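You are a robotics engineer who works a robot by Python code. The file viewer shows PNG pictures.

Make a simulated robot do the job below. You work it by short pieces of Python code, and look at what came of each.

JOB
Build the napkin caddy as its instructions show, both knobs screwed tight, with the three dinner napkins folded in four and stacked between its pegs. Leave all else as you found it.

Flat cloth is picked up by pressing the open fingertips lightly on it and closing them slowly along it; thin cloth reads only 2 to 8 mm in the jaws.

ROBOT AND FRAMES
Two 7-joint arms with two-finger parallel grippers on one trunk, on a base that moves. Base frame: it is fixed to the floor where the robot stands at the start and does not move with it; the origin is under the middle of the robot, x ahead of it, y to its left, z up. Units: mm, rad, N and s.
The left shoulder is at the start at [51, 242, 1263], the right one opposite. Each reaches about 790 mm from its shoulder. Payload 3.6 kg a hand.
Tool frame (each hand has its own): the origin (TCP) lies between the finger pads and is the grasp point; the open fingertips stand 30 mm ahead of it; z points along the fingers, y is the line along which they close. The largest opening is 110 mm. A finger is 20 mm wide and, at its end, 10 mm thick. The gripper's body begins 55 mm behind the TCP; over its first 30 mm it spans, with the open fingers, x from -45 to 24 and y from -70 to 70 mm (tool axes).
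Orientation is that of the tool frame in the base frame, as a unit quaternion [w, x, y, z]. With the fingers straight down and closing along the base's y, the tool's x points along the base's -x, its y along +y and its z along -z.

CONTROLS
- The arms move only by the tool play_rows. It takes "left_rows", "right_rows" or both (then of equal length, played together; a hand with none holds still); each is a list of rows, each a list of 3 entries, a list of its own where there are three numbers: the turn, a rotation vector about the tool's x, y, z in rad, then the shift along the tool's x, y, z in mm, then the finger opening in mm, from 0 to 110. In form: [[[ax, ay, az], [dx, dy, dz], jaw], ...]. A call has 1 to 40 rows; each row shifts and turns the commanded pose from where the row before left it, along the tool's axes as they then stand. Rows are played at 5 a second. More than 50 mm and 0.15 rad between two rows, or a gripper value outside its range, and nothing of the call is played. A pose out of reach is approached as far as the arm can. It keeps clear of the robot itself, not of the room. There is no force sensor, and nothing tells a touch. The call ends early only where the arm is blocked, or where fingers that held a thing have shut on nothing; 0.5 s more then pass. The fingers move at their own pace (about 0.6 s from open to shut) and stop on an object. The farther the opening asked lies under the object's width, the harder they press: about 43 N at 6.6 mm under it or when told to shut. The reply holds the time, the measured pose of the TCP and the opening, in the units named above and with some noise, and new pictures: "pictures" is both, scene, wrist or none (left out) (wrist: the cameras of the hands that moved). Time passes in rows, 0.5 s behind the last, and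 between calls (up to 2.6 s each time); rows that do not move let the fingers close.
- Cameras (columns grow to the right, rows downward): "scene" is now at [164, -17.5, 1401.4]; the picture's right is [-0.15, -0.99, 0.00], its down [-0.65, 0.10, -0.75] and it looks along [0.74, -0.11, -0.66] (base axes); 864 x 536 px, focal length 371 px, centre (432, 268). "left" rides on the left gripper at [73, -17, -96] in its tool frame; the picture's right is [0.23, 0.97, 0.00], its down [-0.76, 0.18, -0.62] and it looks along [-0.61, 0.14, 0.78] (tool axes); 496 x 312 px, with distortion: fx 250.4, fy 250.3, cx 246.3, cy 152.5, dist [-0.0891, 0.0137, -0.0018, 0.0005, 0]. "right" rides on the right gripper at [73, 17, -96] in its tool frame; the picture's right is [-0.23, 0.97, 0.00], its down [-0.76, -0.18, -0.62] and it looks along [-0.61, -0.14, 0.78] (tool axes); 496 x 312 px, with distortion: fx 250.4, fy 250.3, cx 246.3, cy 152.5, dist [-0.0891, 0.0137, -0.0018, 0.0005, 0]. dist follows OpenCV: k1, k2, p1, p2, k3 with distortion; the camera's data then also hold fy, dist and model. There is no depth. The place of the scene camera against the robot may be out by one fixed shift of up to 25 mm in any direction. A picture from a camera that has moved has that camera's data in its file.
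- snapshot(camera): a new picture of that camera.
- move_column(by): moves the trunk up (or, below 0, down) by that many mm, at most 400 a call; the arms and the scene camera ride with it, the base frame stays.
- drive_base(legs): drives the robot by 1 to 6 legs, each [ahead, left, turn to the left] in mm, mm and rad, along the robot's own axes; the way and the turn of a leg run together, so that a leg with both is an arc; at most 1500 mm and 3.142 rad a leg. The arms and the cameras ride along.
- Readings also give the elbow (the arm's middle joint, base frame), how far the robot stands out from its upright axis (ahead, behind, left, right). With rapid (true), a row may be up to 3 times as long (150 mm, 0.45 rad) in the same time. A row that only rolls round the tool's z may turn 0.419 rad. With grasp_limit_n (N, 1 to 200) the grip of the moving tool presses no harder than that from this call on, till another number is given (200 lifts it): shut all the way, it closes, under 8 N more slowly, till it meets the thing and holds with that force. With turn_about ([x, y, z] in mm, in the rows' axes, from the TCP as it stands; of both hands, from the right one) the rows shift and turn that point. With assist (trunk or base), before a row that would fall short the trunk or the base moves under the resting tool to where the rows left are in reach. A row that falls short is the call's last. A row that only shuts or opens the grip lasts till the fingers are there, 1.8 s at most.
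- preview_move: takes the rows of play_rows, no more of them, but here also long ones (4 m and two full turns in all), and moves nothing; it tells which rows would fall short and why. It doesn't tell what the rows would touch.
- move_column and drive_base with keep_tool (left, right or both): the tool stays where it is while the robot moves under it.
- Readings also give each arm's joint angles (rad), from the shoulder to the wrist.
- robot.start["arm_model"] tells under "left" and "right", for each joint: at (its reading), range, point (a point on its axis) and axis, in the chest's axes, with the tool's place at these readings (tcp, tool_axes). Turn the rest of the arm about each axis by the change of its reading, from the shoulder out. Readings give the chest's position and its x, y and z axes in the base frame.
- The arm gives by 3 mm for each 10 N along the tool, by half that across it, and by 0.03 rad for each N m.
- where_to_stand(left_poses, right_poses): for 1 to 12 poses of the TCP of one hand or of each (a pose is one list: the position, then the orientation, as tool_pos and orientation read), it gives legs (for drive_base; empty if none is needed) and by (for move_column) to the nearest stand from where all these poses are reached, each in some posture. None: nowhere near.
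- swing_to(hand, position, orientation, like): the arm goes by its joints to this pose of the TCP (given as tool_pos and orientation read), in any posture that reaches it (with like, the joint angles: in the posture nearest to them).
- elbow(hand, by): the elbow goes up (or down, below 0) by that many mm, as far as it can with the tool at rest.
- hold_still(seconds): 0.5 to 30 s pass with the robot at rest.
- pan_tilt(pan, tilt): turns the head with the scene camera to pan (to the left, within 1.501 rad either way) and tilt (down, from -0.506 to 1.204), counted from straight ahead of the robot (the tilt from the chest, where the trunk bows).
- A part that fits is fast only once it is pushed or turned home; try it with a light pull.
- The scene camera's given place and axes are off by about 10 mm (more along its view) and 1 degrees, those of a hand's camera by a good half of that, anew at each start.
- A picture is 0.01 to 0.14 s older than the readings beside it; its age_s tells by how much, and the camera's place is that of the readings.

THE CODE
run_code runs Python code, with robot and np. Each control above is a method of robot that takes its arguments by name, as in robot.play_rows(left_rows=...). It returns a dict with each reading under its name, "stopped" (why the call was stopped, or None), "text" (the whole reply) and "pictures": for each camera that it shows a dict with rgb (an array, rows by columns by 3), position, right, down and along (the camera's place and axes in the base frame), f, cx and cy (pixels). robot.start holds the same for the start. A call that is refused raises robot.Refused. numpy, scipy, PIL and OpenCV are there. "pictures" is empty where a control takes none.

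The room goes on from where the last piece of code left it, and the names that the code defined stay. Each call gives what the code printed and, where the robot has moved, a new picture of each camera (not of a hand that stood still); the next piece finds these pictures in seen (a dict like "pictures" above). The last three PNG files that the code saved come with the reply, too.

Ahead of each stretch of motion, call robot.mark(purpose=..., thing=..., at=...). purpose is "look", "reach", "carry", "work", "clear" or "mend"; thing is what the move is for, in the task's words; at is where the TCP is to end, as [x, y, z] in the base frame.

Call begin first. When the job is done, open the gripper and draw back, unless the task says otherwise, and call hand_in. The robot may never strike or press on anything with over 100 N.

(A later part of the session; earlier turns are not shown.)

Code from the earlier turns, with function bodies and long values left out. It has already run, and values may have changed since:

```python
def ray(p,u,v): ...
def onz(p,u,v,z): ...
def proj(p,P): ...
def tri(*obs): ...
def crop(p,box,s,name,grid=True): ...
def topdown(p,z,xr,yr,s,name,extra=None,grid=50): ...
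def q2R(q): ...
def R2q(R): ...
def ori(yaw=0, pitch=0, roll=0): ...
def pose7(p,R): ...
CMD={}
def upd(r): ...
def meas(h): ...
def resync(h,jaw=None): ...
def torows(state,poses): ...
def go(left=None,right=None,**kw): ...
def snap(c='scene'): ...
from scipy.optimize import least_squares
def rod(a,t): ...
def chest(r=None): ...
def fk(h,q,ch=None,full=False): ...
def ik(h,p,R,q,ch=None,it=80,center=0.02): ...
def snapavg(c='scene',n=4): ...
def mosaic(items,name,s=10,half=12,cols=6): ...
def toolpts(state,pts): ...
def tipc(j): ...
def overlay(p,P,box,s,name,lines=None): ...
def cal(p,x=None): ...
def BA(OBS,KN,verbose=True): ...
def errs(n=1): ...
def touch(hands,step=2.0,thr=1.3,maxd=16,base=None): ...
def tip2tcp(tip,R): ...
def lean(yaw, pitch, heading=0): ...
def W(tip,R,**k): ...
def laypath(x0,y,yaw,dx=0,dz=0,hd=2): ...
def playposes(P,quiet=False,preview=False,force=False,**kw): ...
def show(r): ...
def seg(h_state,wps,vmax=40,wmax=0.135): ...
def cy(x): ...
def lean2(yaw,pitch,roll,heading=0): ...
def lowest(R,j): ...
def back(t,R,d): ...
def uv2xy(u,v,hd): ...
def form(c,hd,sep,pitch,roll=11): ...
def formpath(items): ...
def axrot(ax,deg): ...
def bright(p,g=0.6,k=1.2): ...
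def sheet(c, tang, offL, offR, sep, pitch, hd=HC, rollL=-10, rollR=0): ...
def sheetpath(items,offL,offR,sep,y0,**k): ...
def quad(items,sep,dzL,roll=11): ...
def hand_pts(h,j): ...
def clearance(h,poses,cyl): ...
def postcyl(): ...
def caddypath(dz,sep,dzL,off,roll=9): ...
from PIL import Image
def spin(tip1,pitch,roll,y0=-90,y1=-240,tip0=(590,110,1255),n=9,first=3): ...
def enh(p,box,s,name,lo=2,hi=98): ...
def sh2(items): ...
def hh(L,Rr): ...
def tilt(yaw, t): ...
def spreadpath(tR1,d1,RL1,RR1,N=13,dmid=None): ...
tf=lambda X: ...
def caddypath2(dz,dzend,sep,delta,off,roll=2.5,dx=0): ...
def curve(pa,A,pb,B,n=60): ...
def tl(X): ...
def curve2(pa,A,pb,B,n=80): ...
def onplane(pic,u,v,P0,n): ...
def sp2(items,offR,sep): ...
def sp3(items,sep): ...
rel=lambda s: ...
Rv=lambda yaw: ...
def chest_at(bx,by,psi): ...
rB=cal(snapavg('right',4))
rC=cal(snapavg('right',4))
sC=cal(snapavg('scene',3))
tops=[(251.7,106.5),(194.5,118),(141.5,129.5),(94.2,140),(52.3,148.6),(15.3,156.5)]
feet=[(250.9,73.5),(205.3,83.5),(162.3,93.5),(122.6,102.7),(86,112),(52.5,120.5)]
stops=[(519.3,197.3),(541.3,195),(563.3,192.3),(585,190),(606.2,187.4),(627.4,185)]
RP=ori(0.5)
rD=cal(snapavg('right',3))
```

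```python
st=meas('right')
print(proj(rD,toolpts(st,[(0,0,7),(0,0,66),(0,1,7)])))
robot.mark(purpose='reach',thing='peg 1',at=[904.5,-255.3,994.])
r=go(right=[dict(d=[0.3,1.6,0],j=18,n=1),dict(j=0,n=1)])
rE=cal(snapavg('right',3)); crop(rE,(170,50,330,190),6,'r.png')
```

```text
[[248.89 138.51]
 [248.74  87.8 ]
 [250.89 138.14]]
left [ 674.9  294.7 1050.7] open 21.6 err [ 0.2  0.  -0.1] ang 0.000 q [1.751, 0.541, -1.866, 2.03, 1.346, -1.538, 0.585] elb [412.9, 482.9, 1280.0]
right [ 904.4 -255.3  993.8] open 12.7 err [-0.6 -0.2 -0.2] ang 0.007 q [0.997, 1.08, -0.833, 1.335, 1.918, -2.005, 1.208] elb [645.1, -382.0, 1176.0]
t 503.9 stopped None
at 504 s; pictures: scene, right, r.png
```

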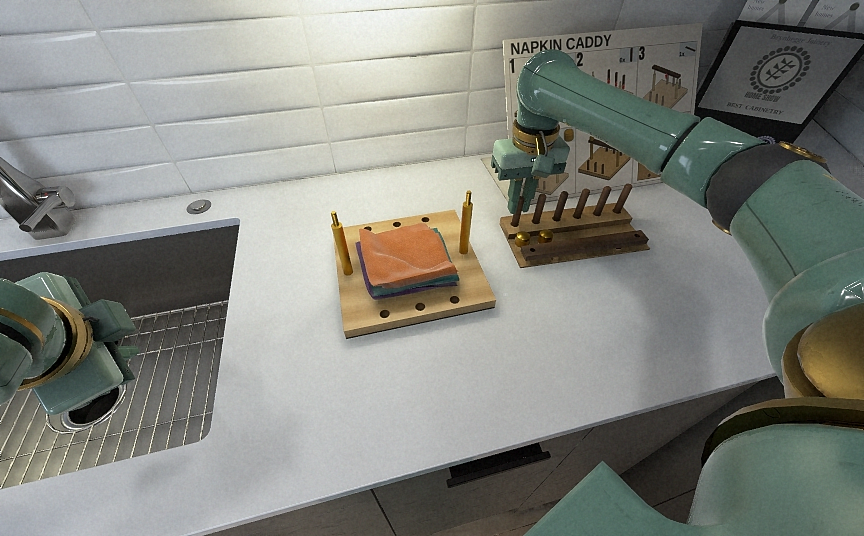

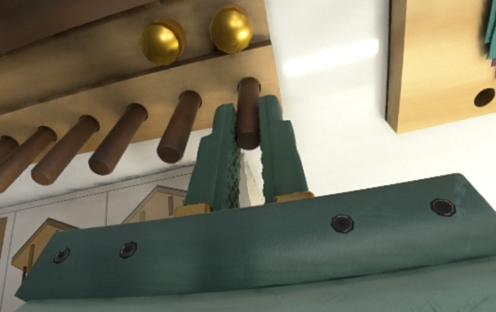

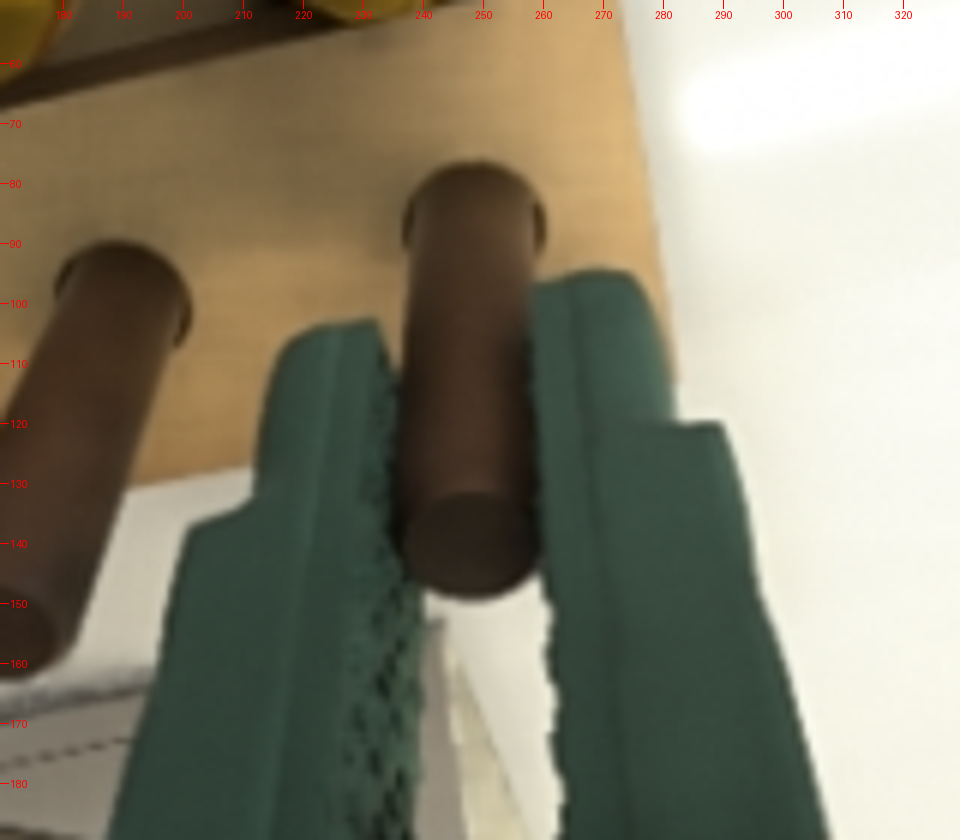

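```python
HOLE={'RL':np.array([935.3,18.]),'RM':np.array([938.5,-37.]),'RR':np.array([941.6,-91.8]),'FL':np.array([739.2,6.3]),'FM':np.array([742.4,-48.4]),'FR':np.array([745.6,-103.])}
wp=[dict(d=[0,0,8],n=1),dict(d=[0,0,24],n=1),dict(p=[922,-215,1052],n=2),dict(p=[940,-120,1060],n=3),dict(p=[939,-25,1058],n=3),dict(p=[936,12,1046],n=2),dict(p=[935.3,18.5,1030],n=2)]
print(clearance('right',seg(CMD['right'],wp),postcyl()))
robot.mark(purpose='carry',thing='peg 1',at=[935.3,18.,998.])
r=go(right=wp)
rF=cal(snapavg('right',4)); crop(rF,(200,30,300,160),8,'r.png'); sF=cal(snapavg('scene',3)); crop(sF,(330,160,440,260),8,'s2.png')
```

```text
(np.float64(48.5), 0, [848.0, -144.0])
left [ 675.   295.1 1050.5] open 21.6 err [ 0.3  0.4 -0.3] ang 0.000 q [1.751, 0.539, -1.866, 2.03, 1.346, -1.538, 0.585] elb [412.9, 482.9, 1280.0]
right [ 934.6   18.4 1030. ] open 12.7 err [-0.7 -0.1  0. ] ang 0.005 q [1.381, 0.379, -1.028, 0.836, 1.812, -2.11, 1.485] elb [711.0, -163.9, 1194.9]
t 507.2 stopped None
at 507 s; pictures: scene, right, r.png, s2.png
```

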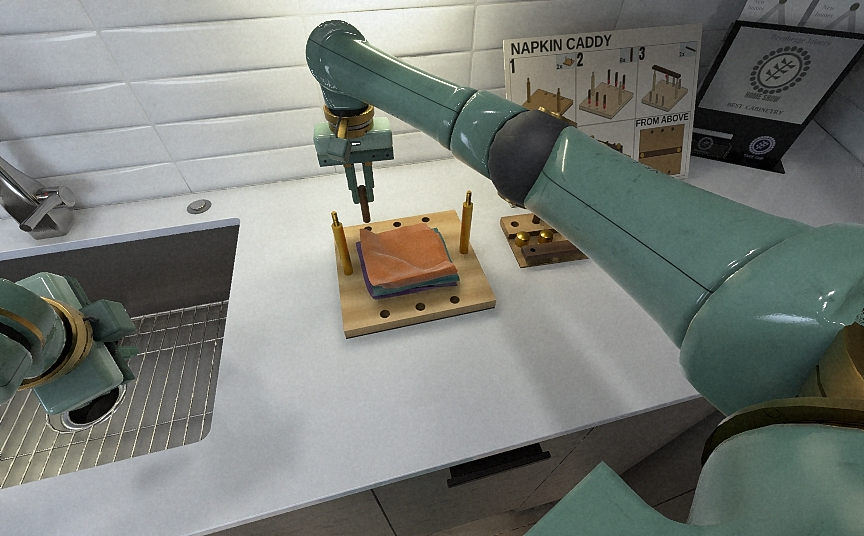

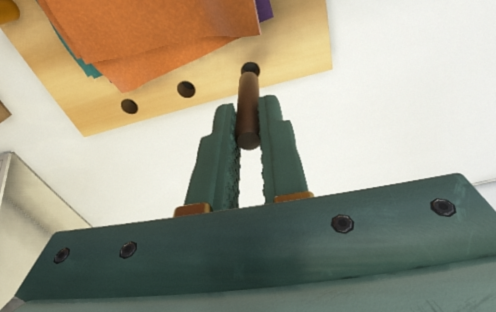

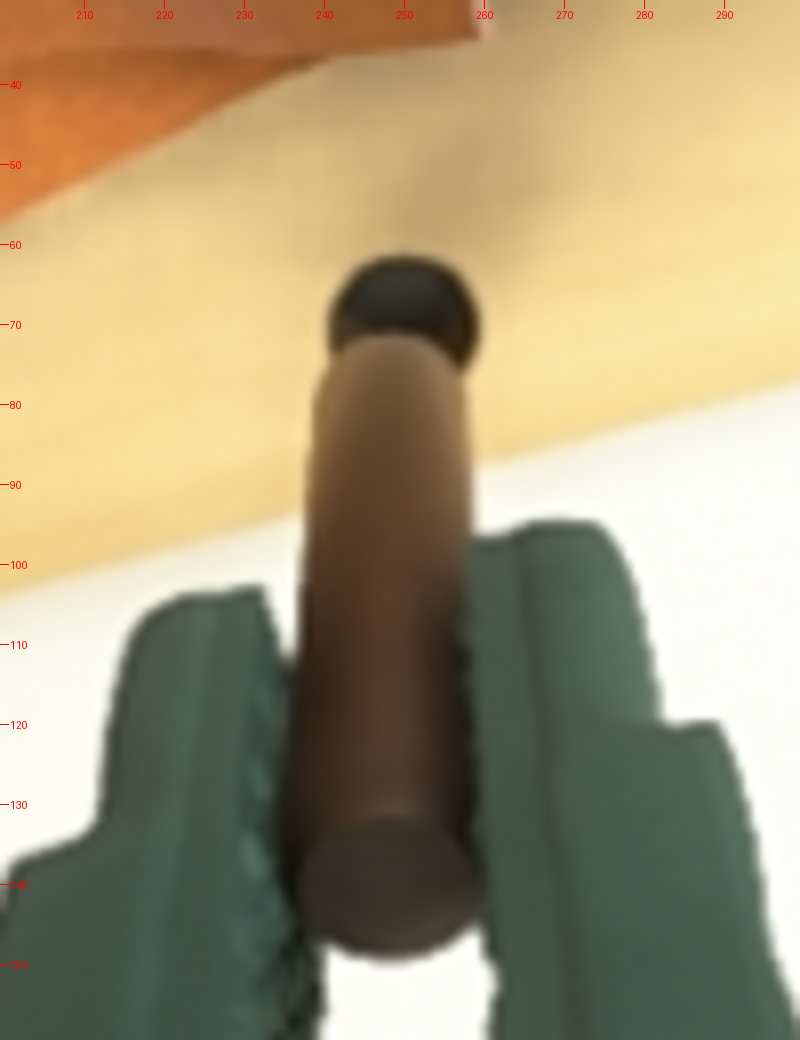

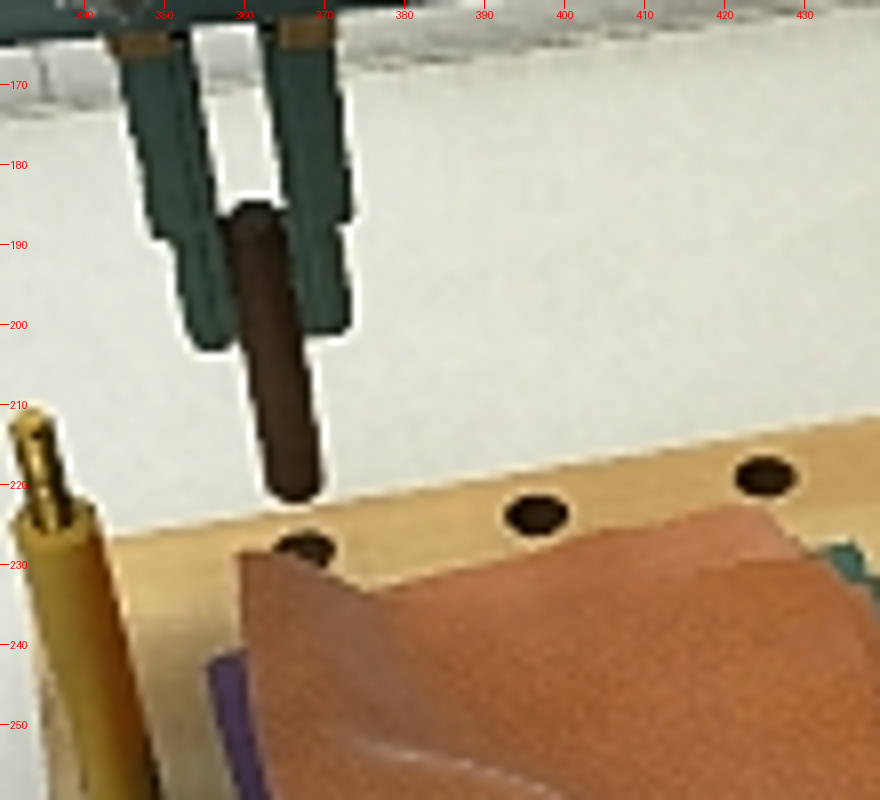

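```python
from scipy.ndimage import map_coordinates, gaussian_filter
def lum(pic): 
    g=(pic['rgb'].astype(float)/255)**2.2
    return (g@np.array([.4,.45,.15]))**(1/1.5)
def edges_circle(pic,c,r,angs,win=2.0,pol=0,G=None):
    G=lum(pic) if G is None else G; out=[]; s=np.linspace(-win,win,41)
    for a in np.radians(angs):
        P=np.array(c)+np.outer(r+s,[np.cos(a),np.sin(a),0]); uv=proj(pic,P)
        v=map_coordinates(G,[uv[:,1],uv[:,0]],order=3,mode='nearest'); g=np.gradient(v)
        g=np.abs(g) if pol==0 else g*pol
        i=int(np.argmax(g)); w=np.clip(g-0.5*g[i],0,None); 
        lo=i;hi=i
        while lo>0 and w[lo-1]>0: lo-=1
        while hi<40 and w[hi+1]>0: hi+=1
        t=(w[lo:hi+1]*s[lo:hi+1]).sum()/w[lo:hi+1].sum(); out.append((np.array(c)+(r+t)*np.array([np.cos(a),np.sin(a),0]),g[i]))
    return np.array([o[0] for o in out]),np.array([o[1] for o in out])
def fitc(pic,c,r,angs=None,fix=False,win=2.0,pol=0,it=3,show=None):
    angs=np.arange(0,360,10) if angs is None else angs; c=np.array(c,float); G=lum(pic)
    for k in range(it):
        P,w=edges_circle(pic,c,r,angs,win,pol,G)
        f=lambda x:(np.linalg.norm(P[:,:2]-x[:2],axis=1)-(r if fix else x[2]))
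        s=least_squares(f,np.r_[c[:2],r][:2 if fix else 3],loss='soft_l1',f_scale=0.15); c[:2]=s.x[:2]; r=r if fix else s.x[2]
    if show is not None: show.append(P)
    return c.round(2),round(float(r),2),round(float(np.std(s.fun)),2)
np.set_printoptions(precision=2,suppress=True)
sh=[]
print('hand RM',fitc(rF,[*onz(rF,186.5,89,932)],7.3,pol=1,show=sh),'RR',fitc(rF,[*onz(rF,129,106,932)],7.3,pol=1,show=sh))
print('hand RL',fitc(rF,[*onz(rF,249.8,70,932)],7.3,np.arange(80,281,8),pol=1,show=sh))
for z in(946,948,950,952):
    print(' peg z',z,fitc(rF,[*onz(rF,248,80,z)],7,np.arange(100,261,8),fix=True,win=1.2,pol=0,show=sh if z==948 else None))
print('scene RM',fitc(sF,[*onz(sF,396.2,223.3,932)],7.3,pol=1,win=4),'RR',fitc(sF,[*onz(sF,424.8,218.7,932)],7.3,pol=1,win=4))
for z in(946,948,950,952):
    print(' peg z',z,fitc(sF,[*onz(sF,365.8,219.5,z)],7,np.arange(120,261,8),fix=True,win=3.5,pol=1))
overlay(rF,np.vstack(sh),(110,50,280,125),7,'r.png')
```

```text
hand RM (array([938.02, -35.19, 932.  ]), 7.57, 0.07) RR (array([941.29, -89.84, 932.  ]), 7.52, 0.11)
hand RL (array([934.81,  19.46, 932.  ]), 7.57, 0.12)
 peg z 946 (array([936.45,  17.76, 946.  ]), 7.0, 0.34)
 peg z 948 (array([935.75,  17.94, 948.  ]), 7.0, 0.32)
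 peg z 950 (array([935.05,  18.12, 950.  ]), 7.0, 0.31)
 peg z 952 (array([934.35,  18.3 , 952.  ]), 7.0, 0.3)
scene RM (array([936.06, -37.09, 932.  ]), 7.39, 0.19) RR (array([939.75, -91.81, 932.  ]), 7.38, 0.23)
 peg z 946 (array([941.27,  16.7 , 946.  ]), 7.0, 0.4)
 peg z 948 (array([938.9 ,  16.61, 948.  ]), 7.0, 0.41)
 peg z 950 (array([936.54,  16.52, 950.  ]), 7.0, 0.41)
 peg z 952 (array([934.18,  16.43, 952.  ]), 7.0, 0.42)
at 507 s; pictures: r.png
```

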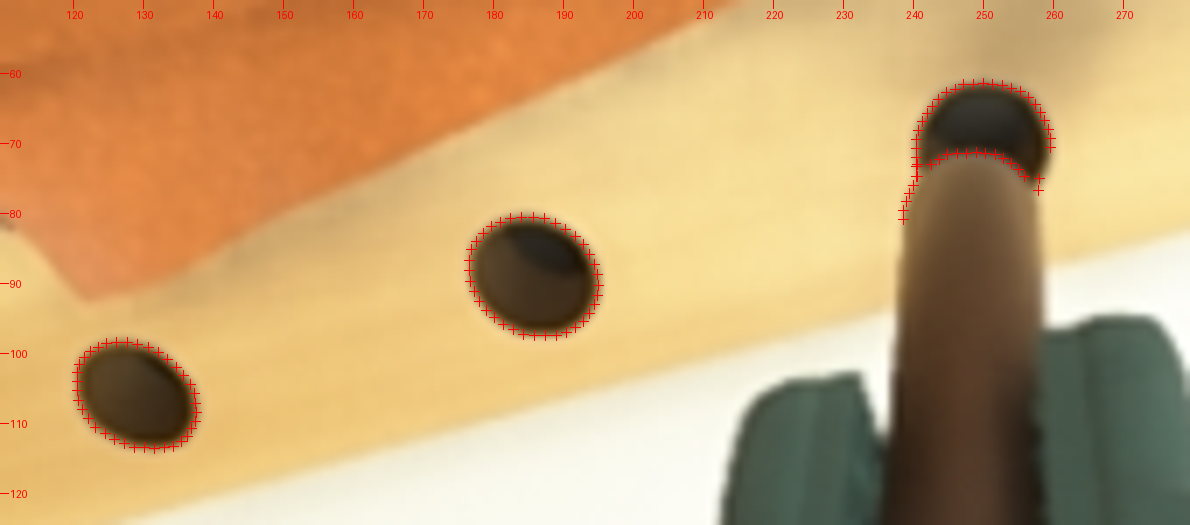

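```python
robot.mark(purpose='carry',thing='peg 1',at=[936.4,19.6,998.])
r=go(right=[dict(d=[1.1,1.1,-17.5],n=2)])
rG=cal(snapavg('right',4)); crop(rG,(220,55,280,110),14,'r.png'); sG=cal(snapavg('scene',3)); crop(sG,(345,205,405,245),14,'s2.png')
sh=[]
print('hand RM',fitc(rG,[938,-35.2,932],7.55,pol=1,show=sh),'RR',fitc(rG,[941.3,-89.8,932],7.55,pol=1,show=sh))
print('hand RL',fitc(rG,[934.8,19.5,932],7.55,np.arange(110,251,8),fix=True,win=1.0,pol=1,show=sh))
```

```text
left [ 675.   295.  1050.6] open 21.6 err [ 0.3  0.3 -0.2] ang 0.000 q [1.751, 0.541, -1.866, 2.03, 1.346, -1.538, 0.585] elb [412.9, 482.9, 1280.0]
right [ 935.6   19.5 1011.8] open 12.7 err [-0.8 -0.1 -0.7] ang 0.002 q [1.356, 0.368, -1.03, 0.815, 1.761, -2.054, 1.443] elb [709.2, -160.7, 1187.9]
t 508.0 stopped None
hand RM (array([938.14, -35.1 , 932.  ]), 7.53, 0.07) RR (array([941.47, -89.82, 932.  ]), 7.56, 0.09)
hand RL (array([934.65,  19.49, 932.  ]), 7.55, 0.06)
at 508 s; pictures: scene, right, r.png, s2.png
```

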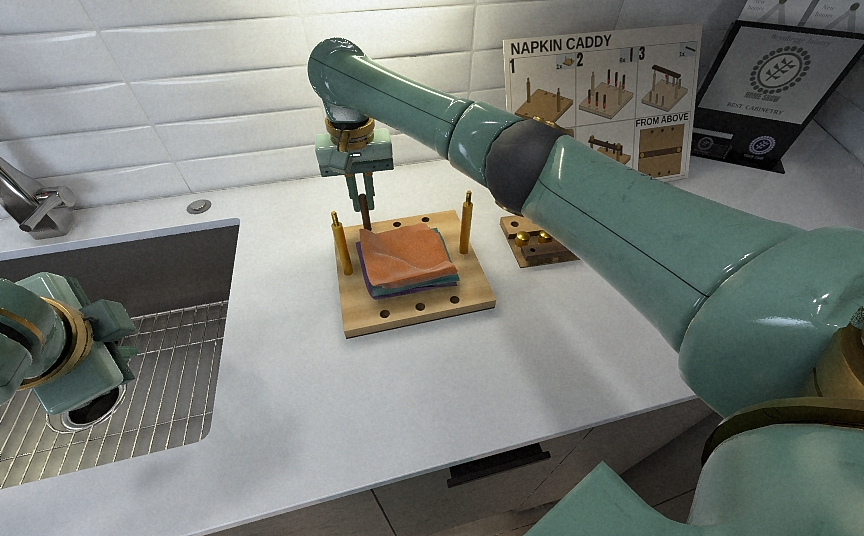

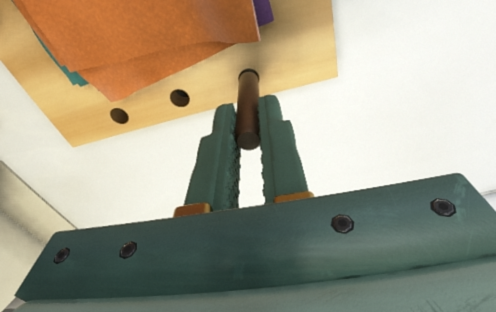

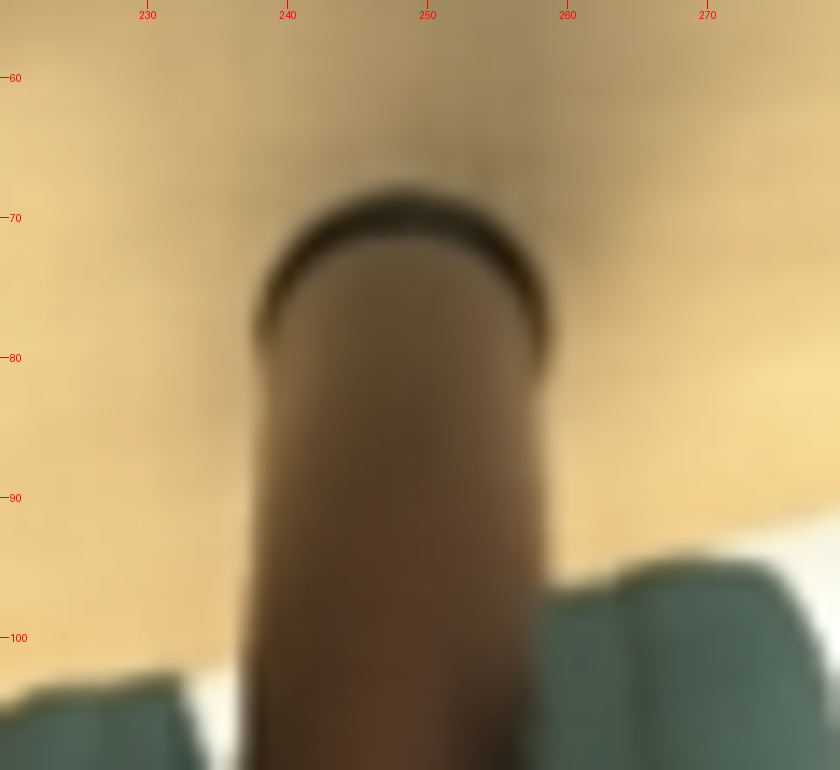

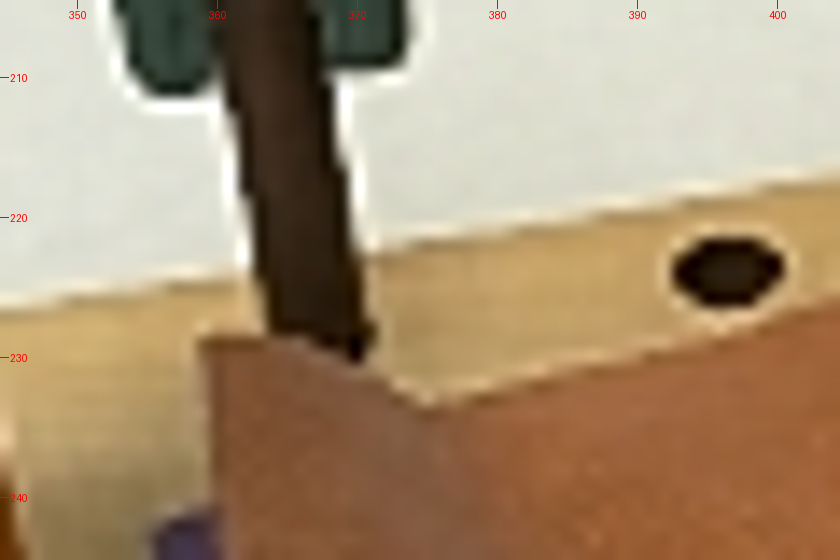

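```python
robot.mark(purpose='work',thing='peg 1',at=[936.,19.6,993.])
def pz():
    p=meas('right')[0]; return f"cmd z {CMD['right'][0][2]:.1f} meas {p} err {errs()['right']} jaw {meas('right')[2]}"
go(right=[dict(d=[-0.2,0,-10],n=2)],quiet=True); print(pz())
if errs()['right'][2]<2:
    go(right=[dict(d=[0,0,-10],n=2)],quiet=True); print(pz())
rH=cal(snapavg('right',3)); crop(rH,(200,55,300,160),8,'r.png')
```

```text
cmd z 1002.5 meas [ 935.6   20.1 1002. ] err [-0.6  0.5 -0.5] jaw 12.7
cmd z 992.5 meas [935.3  19.5 992.1] err [-0.9 -0.1 -0.4] jaw 12.7
at 509 s; pictures: scene, right, r.png
```

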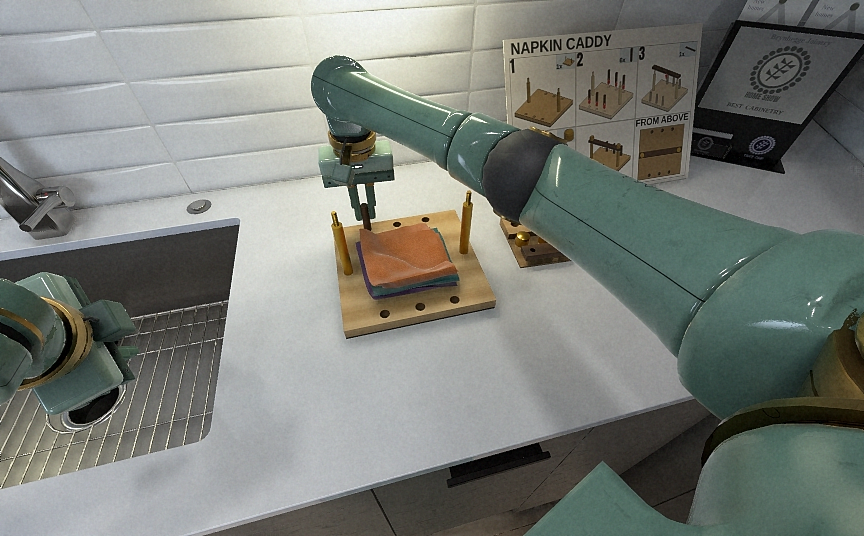

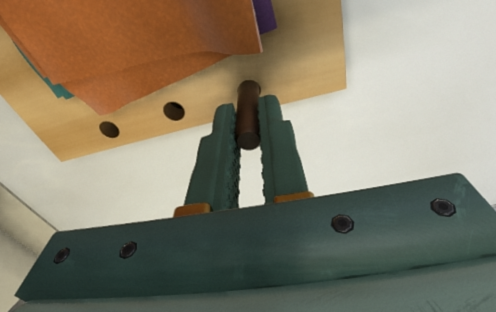

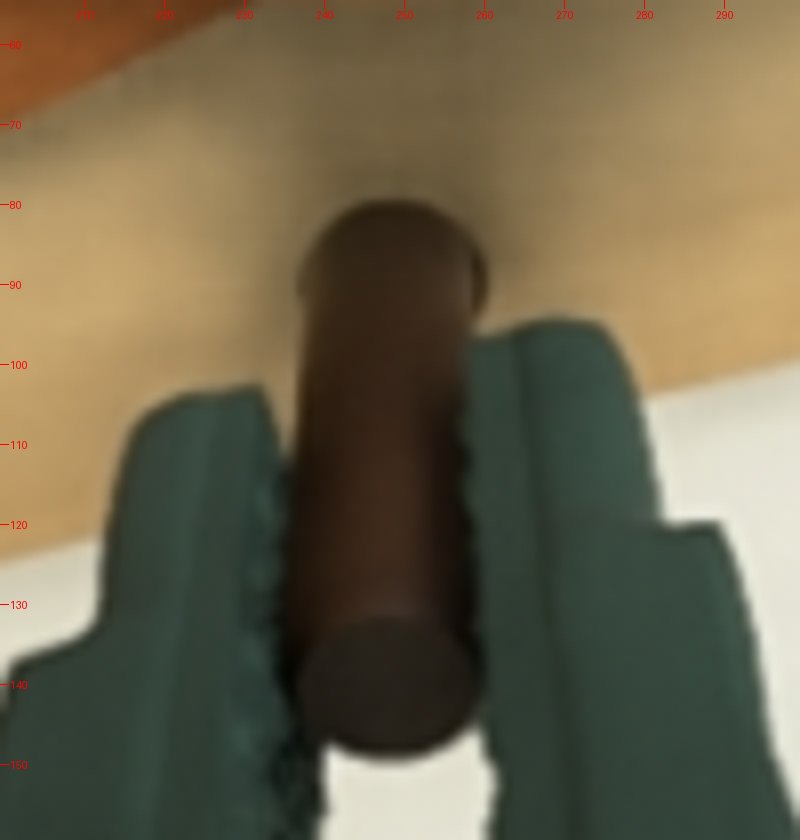

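```python
robot.mark(purpose='work',thing='peg 1',at=[935.5,19.6,990.])
for i in range(4):
    go(right=[dict(d=[0,0,-3],n=1)],quiet=True); print(pz())
    if errs()['right'][2]>5.5: break
rH=cal(snapavg('right',3)); crop(rH,(200,55,300,160),8,'r.png')
```

```text
cmd z 989.5 meas [935.4  19.6 992. ] err [-0.8  0.   2.5] jaw 12.7
cmd z 986.5 meas [935.3  19.5 991.9] err [-0.9 -0.1  5.4] jaw 12.7
cmd z 983.5 meas [935.3  19.6 991.8] err [-0.9  0.   8.3] jaw 12.7
at 511 s; pictures: scene, r.png
```

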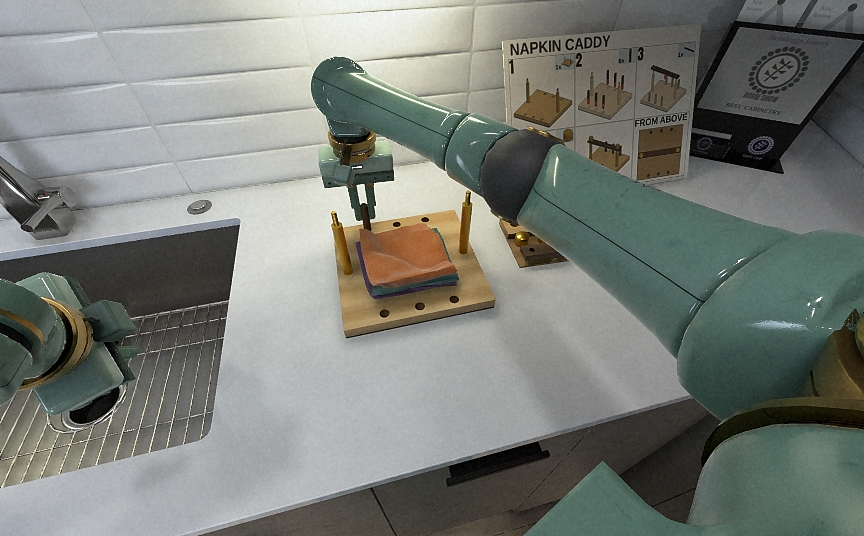

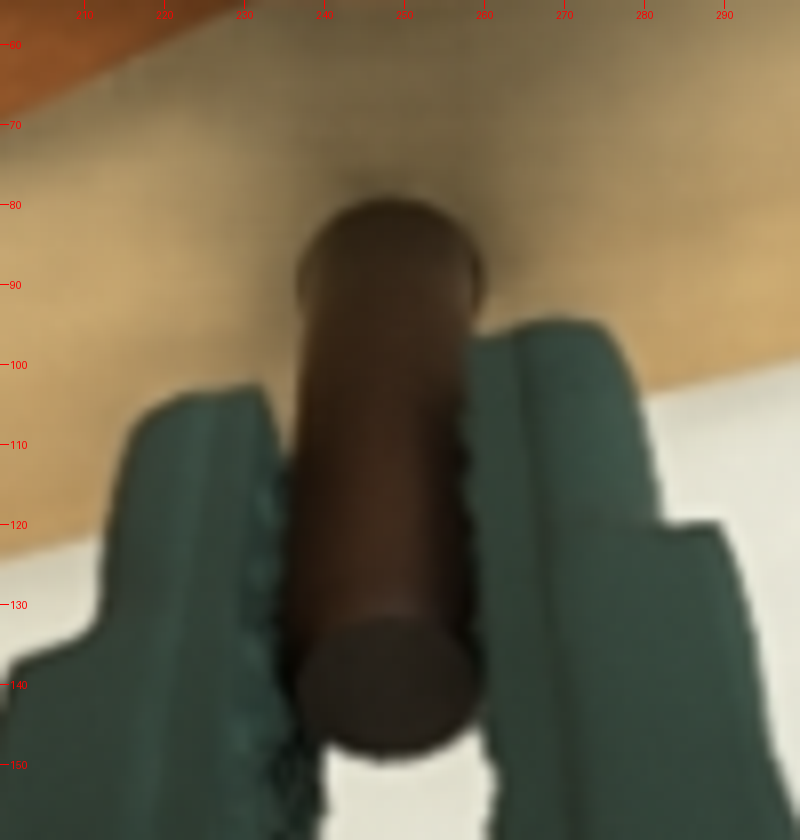

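```python
def holes_tool(pic,names):
    st=pic['state']['right']; out={}
    for n in names:
        c,r_,s=fitc(pic,[*HC_[n],932],7.55,fix=False,pol=1,win=2.5); out[n]=proj(pic,c).ravel().round(2)
    return out
HC_={'RL':np.array([934.7,19.5]),'RM':np.array([938.1,-35.1]),'RR':np.array([941.4,-89.8])}
h0=holes_tool(rH,['RM','RR']); print(h0)
robot.mark(purpose='work',thing='peg 1',at=[935.5,19.6,995.])
go(right=[dict(d=[0,0,8.5],n=1),dict(d=[0,0,3.5],n=1)],quiet=True); print(pz())
rI=cal(snapavg('right',3)); print(holes_tool(rI,['RM','RR'])); crop(rI,(200,55,300,160),8,'r.png')
print('if loose',[proj(rI,[*HC_[n],932]).ravel().round(2) for n in('RM','RR')],'before',[proj(rH,[*HC_[n],932]).ravel().round(2) for n in('RM','RR')])
```

```text
{'RM': array([173.08, 110.78]), 'RR': array([108.38, 129.21])}
cmd z 995.5 meas [935.5  19.6 995.7] err [-0.7  0.   0.2] jaw 12.7
{'RM': array([174.38, 108.07]), 'RR': array([110.6 , 126.47])}
if loose [array([174.29, 108.39]), array([110.46, 126.71])] before [array([172.73, 111.23]), array([107.95, 129.59])]
at 511 s; pictures: scene, right, r.png
```

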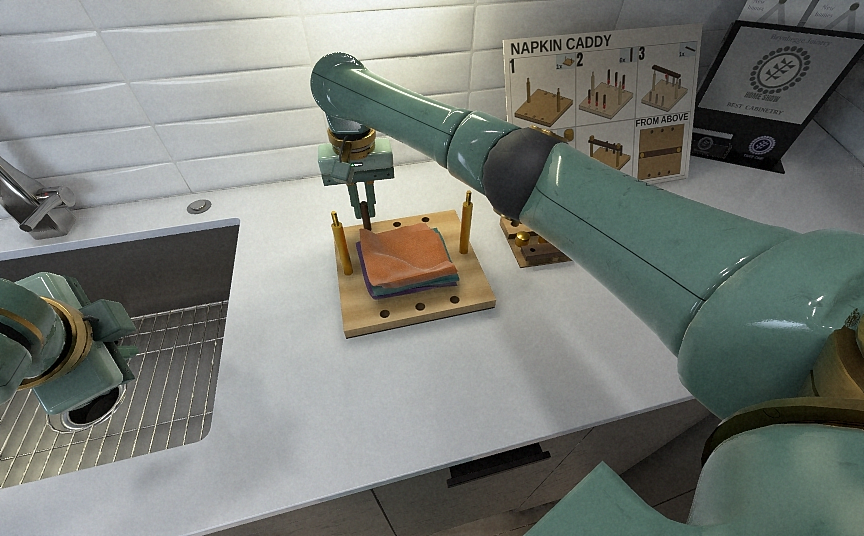

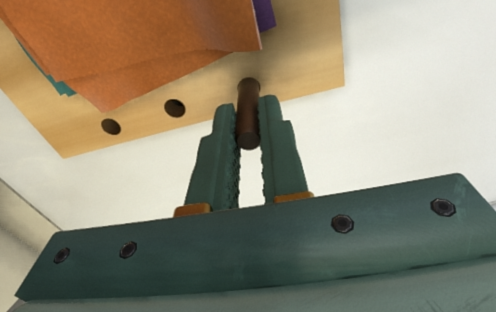

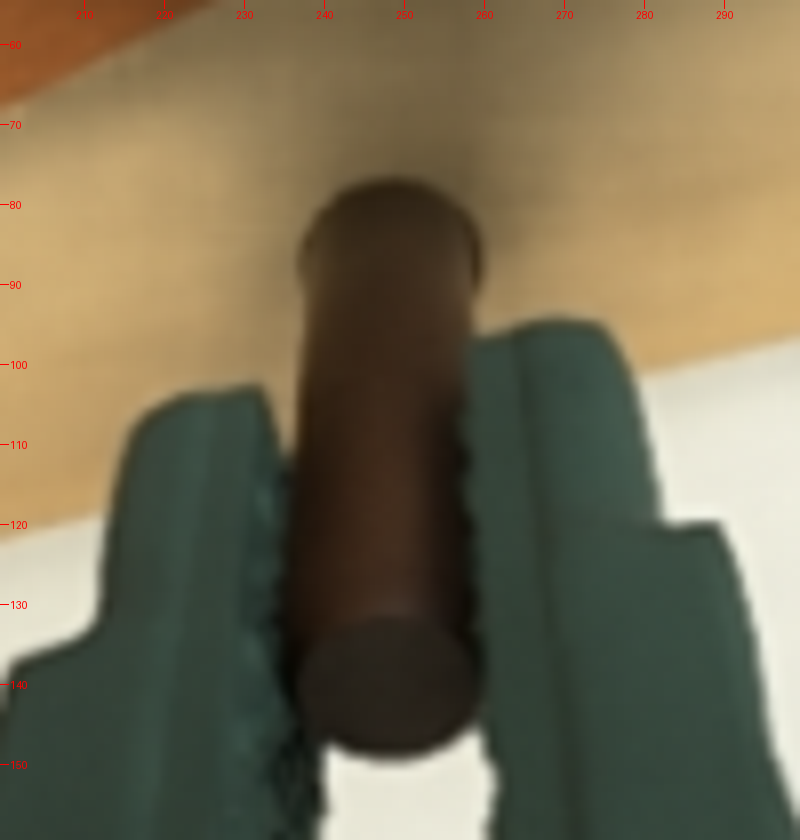

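```python
from PIL import ImageDraw
def circ(c,r,n=60): a=np.linspace(0,2*np.pi,n); return np.array(c)+np.c_[r*np.cos(a),r*np.sin(a),0*a]
def drawc(pic,box,s,name,circles,gam=1.0,cols=('red','lime','cyan','yellow','magenta')):
    rgb=(255*(pic['rgb']/255.)**gam).astype(np.uint8); crop(rgb,box,s,name); im=Image.open(name); d=ImageDraw.Draw(im)
    for k,P in enumerate(circles):
        X=(proj(pic,P)-np.array(box[:2])+.5)*s
        for x,y in X[::2]: d.ellipse([x-1,y-1,x+1,y+1],fill=cols[k%len(cols)])
    im.save(name)
drawc(rF,(165,65,210,105),20,'a.png',[circ([938.02,-35.19,z],7.5) for z in(932,917,912,907)],gam=0.55)
# peg length from the scene picture
for z in(1020,1023,1026): print('top',z,fitc(sF,[*onz(sF,361.2,186.8,z)],6.5,np.arange(-60,61,8),fix=True,win=4,pol=1))
drawc(sF,(345,175,385,232),16,'s2.png',[circ([931.7,16.4,z],7) for z in(954,1022,1027)],gam=0.55)
```

```text
top 1020 (array([ 938.91,   15.7 , 1020.  ]), 6.5, 0.55)
top 1023 (array([ 934.55,   15.53, 1023.  ]), 6.5, 0.56)
top 1026 (array([ 930.18,   15.36, 1026.  ]), 6.5, 0.57)
at 511 s; pictures: a.png, s2.png
```

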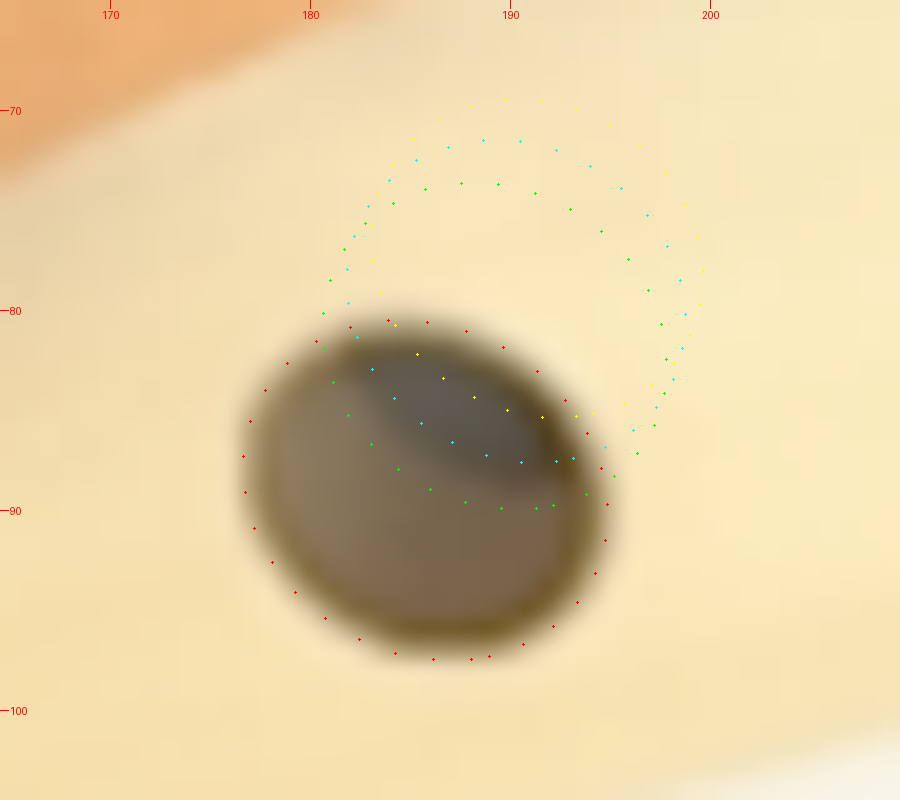

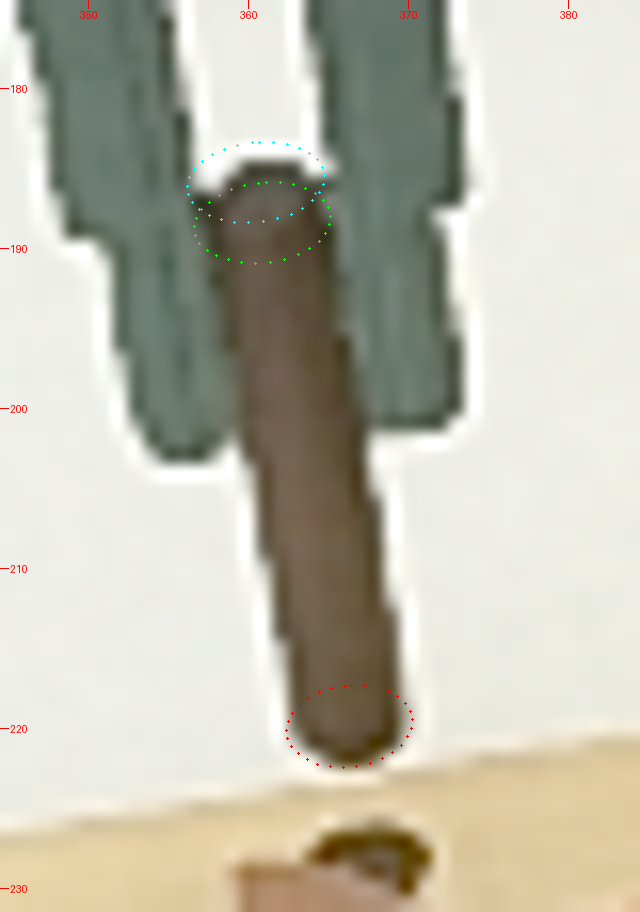

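```python
robot.mark(purpose='mend',thing='peg 1',at=[935.5,19.6,992.])
go(right=[dict(d=[0,0,17],n=2),dict(d=[0,0,0],n=1),dict(d=[0,0,-19],n=3),dict(d=[0,0,-13.5],n=3),dict(d=[0,0,0],n=2)],quiet=True); print(pz())
rH=cal(snapavg('right',3)); crop(rH,(220,65,280,110),14,'r.png')
robot.mark(purpose='work',thing='peg 1',at=[935.5,19.6,993.5])
go(right=[dict(d=[0,0,12],n=3)],quiet=True); print(pz())
for i in range(2):
    go(right=[dict(d=[0,0,0.9],n=1)],quiet=True); print(pz())
```

```text
cmd z 980.0 meas [934.9  19.4 991.6] err [-1.3 -0.2 11.6] jaw 12.7
cmd z 992.0 meas [935.6  19.7 991.9] err [-0.6  0.1 -0.1] jaw 12.7
cmd z 992.9 meas [935.4  19.7 992.7] err [-0.8  0.1 -0.2] jaw 12.7
cmd z 993.8 meas [936.   19.6 993.3] err [-0.2  0.  -0.5] jaw 12.7
at 516 s; pictures: scene, r.png
```

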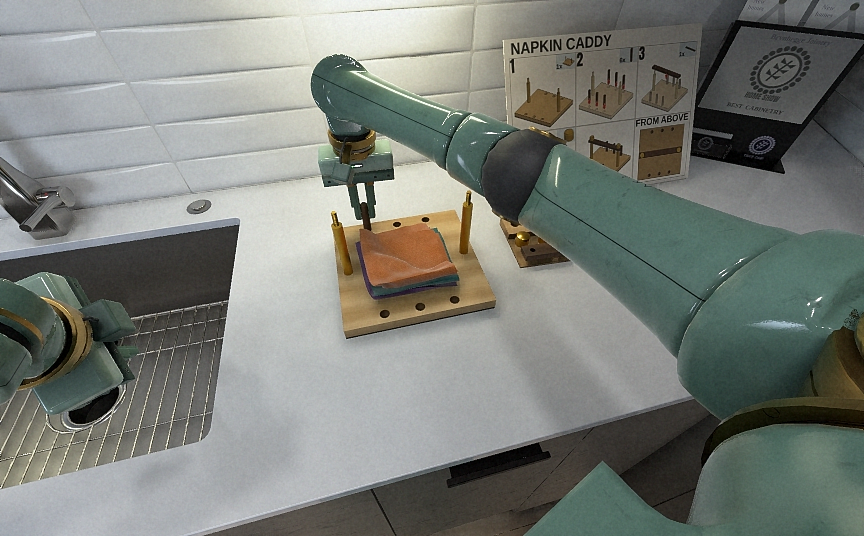

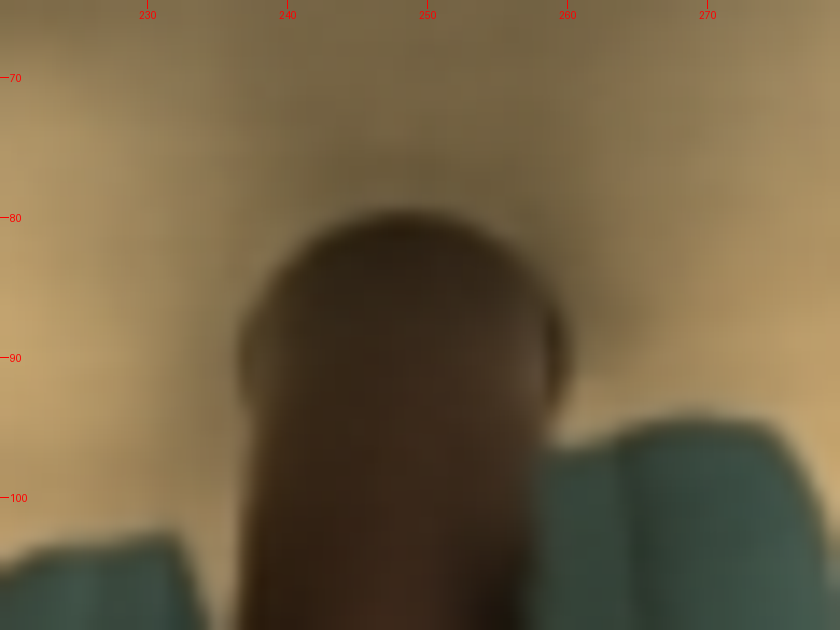

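```python
rI=cal(snapavg('right',4))
print('pressed',holes_tool(rH,['RM','RR']),'now',holes_tool(rI,['RM','RR']))
print('if loose',[proj(rI,[*HC_[n],932]).ravel().round(2) for n in('RM','RR')],'before',[proj(rH,[*HC_[n],932]).ravel().round(2) for n in('RM','RR')])
crop(rI,(220,65,280,110),14,'r.png')
sI=snapavg('scene',4)
crop(sI,(500,20,710,210),5,'s2.png',grid=False)
crop(sF,(500,20,710,210),5,'a.png',grid=False)
```

```text
pressed {'RM': array([173.09, 111.21]), 'RR': array([108.33, 129.58])} now {'RM': array([173.41, 109.33]), 'RR': array([108.97, 127.79])}
if loose [array([173.16, 109.74]), array([108.74, 128.17])] before [array([172.8 , 111.63]), array([108.01, 130.01])]
at 516 s; pictures: r.png, s2.png, a.png
```

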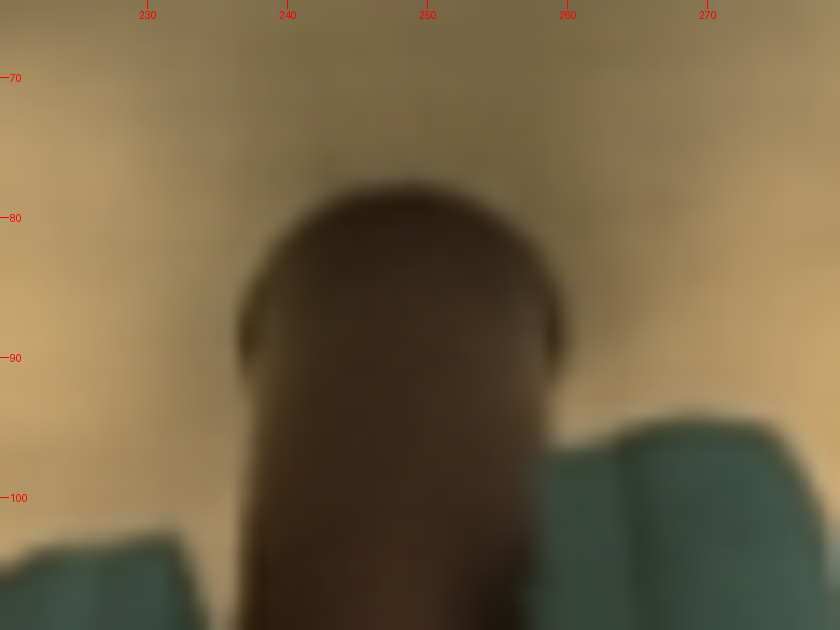

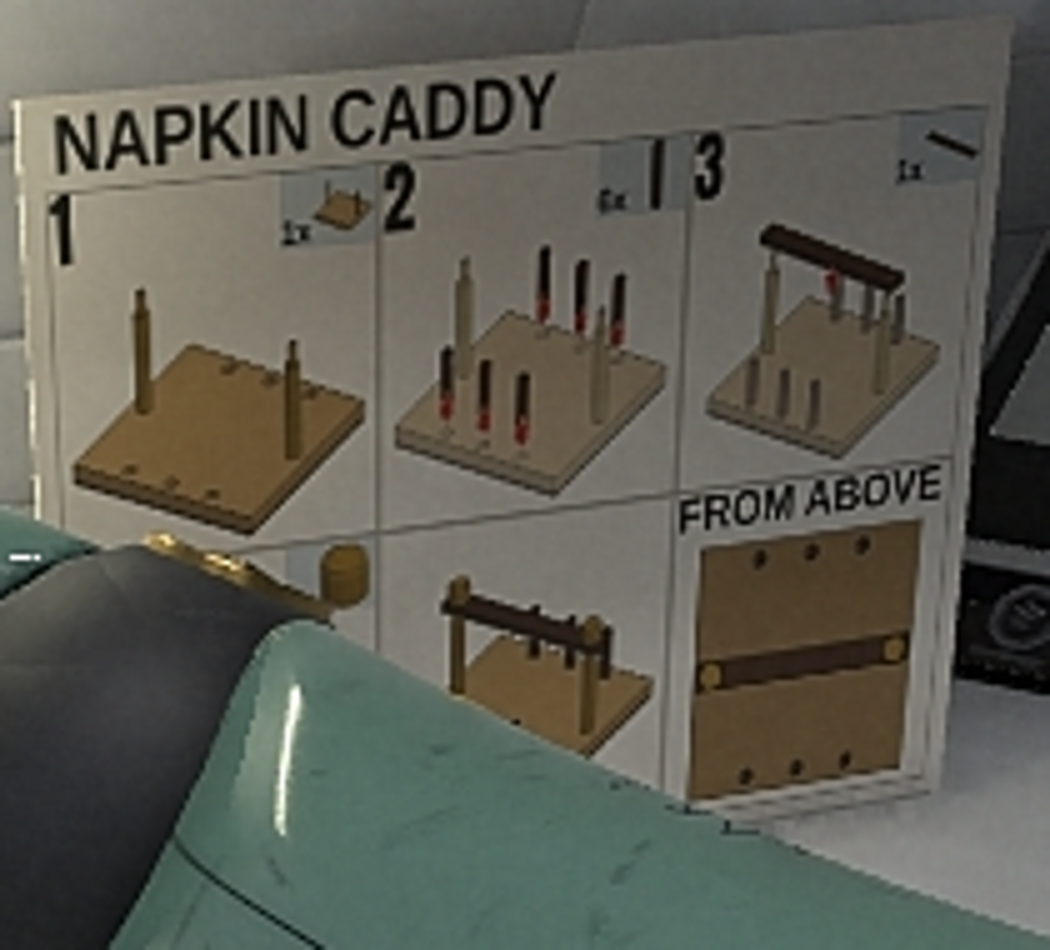

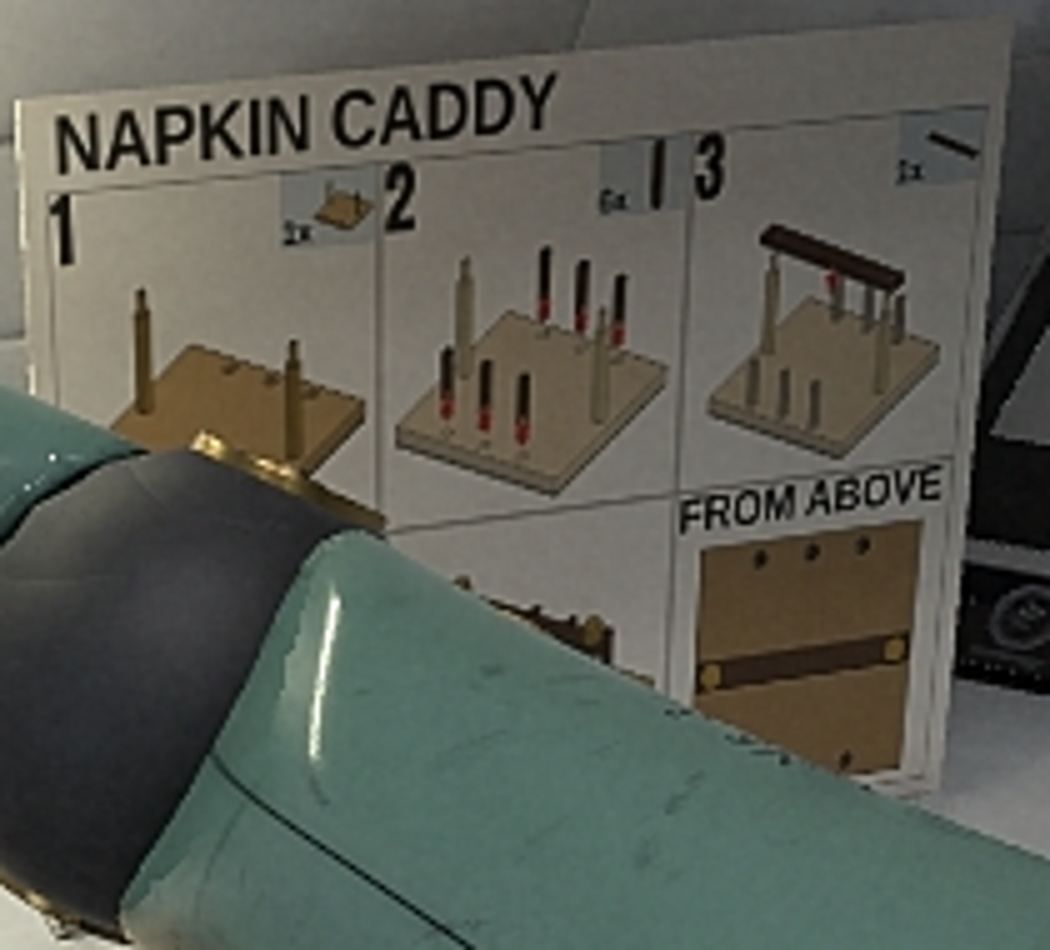

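```python
robot.mark(purpose='mend',thing='peg 1',at=[935.5,19.6,992.])
def rawgo(h,wps,**kw):
    P=seg(CMD[h],wps); r=upd(robot.play_rows(**{h+'_rows':torows(CMD[h],P)},**kw))
    if r['stopped']: print('STOPPED',r['stopped'],r['text'][-400:])
    CMD[h]=list(P[-1]); return r
go(right=[dict(d=[0,0,19],n=2),dict(d=[0,0,-20],n=3)],quiet=True); print(pz())
r=rawgo('right',[dict(d=[0,0,-12],n=2),dict(d=[0,0,-6.5],R=ori(-12),n=3)]); print(pz())
rH=cal(snapavg('right',3)); crop(rH,(200,55,300,160),8,'r.png')
```

```text
cmd z 992.8 meas [935.3  19.7 992.2] err [-0.9  0.1 -0.6] jaw 12.7
cmd z 974.3 meas [935.7  19.4 987.9] err [-0.5 -0.2 13.6] jaw 13.1
at 518 s; pictures: scene, right, r.png
```

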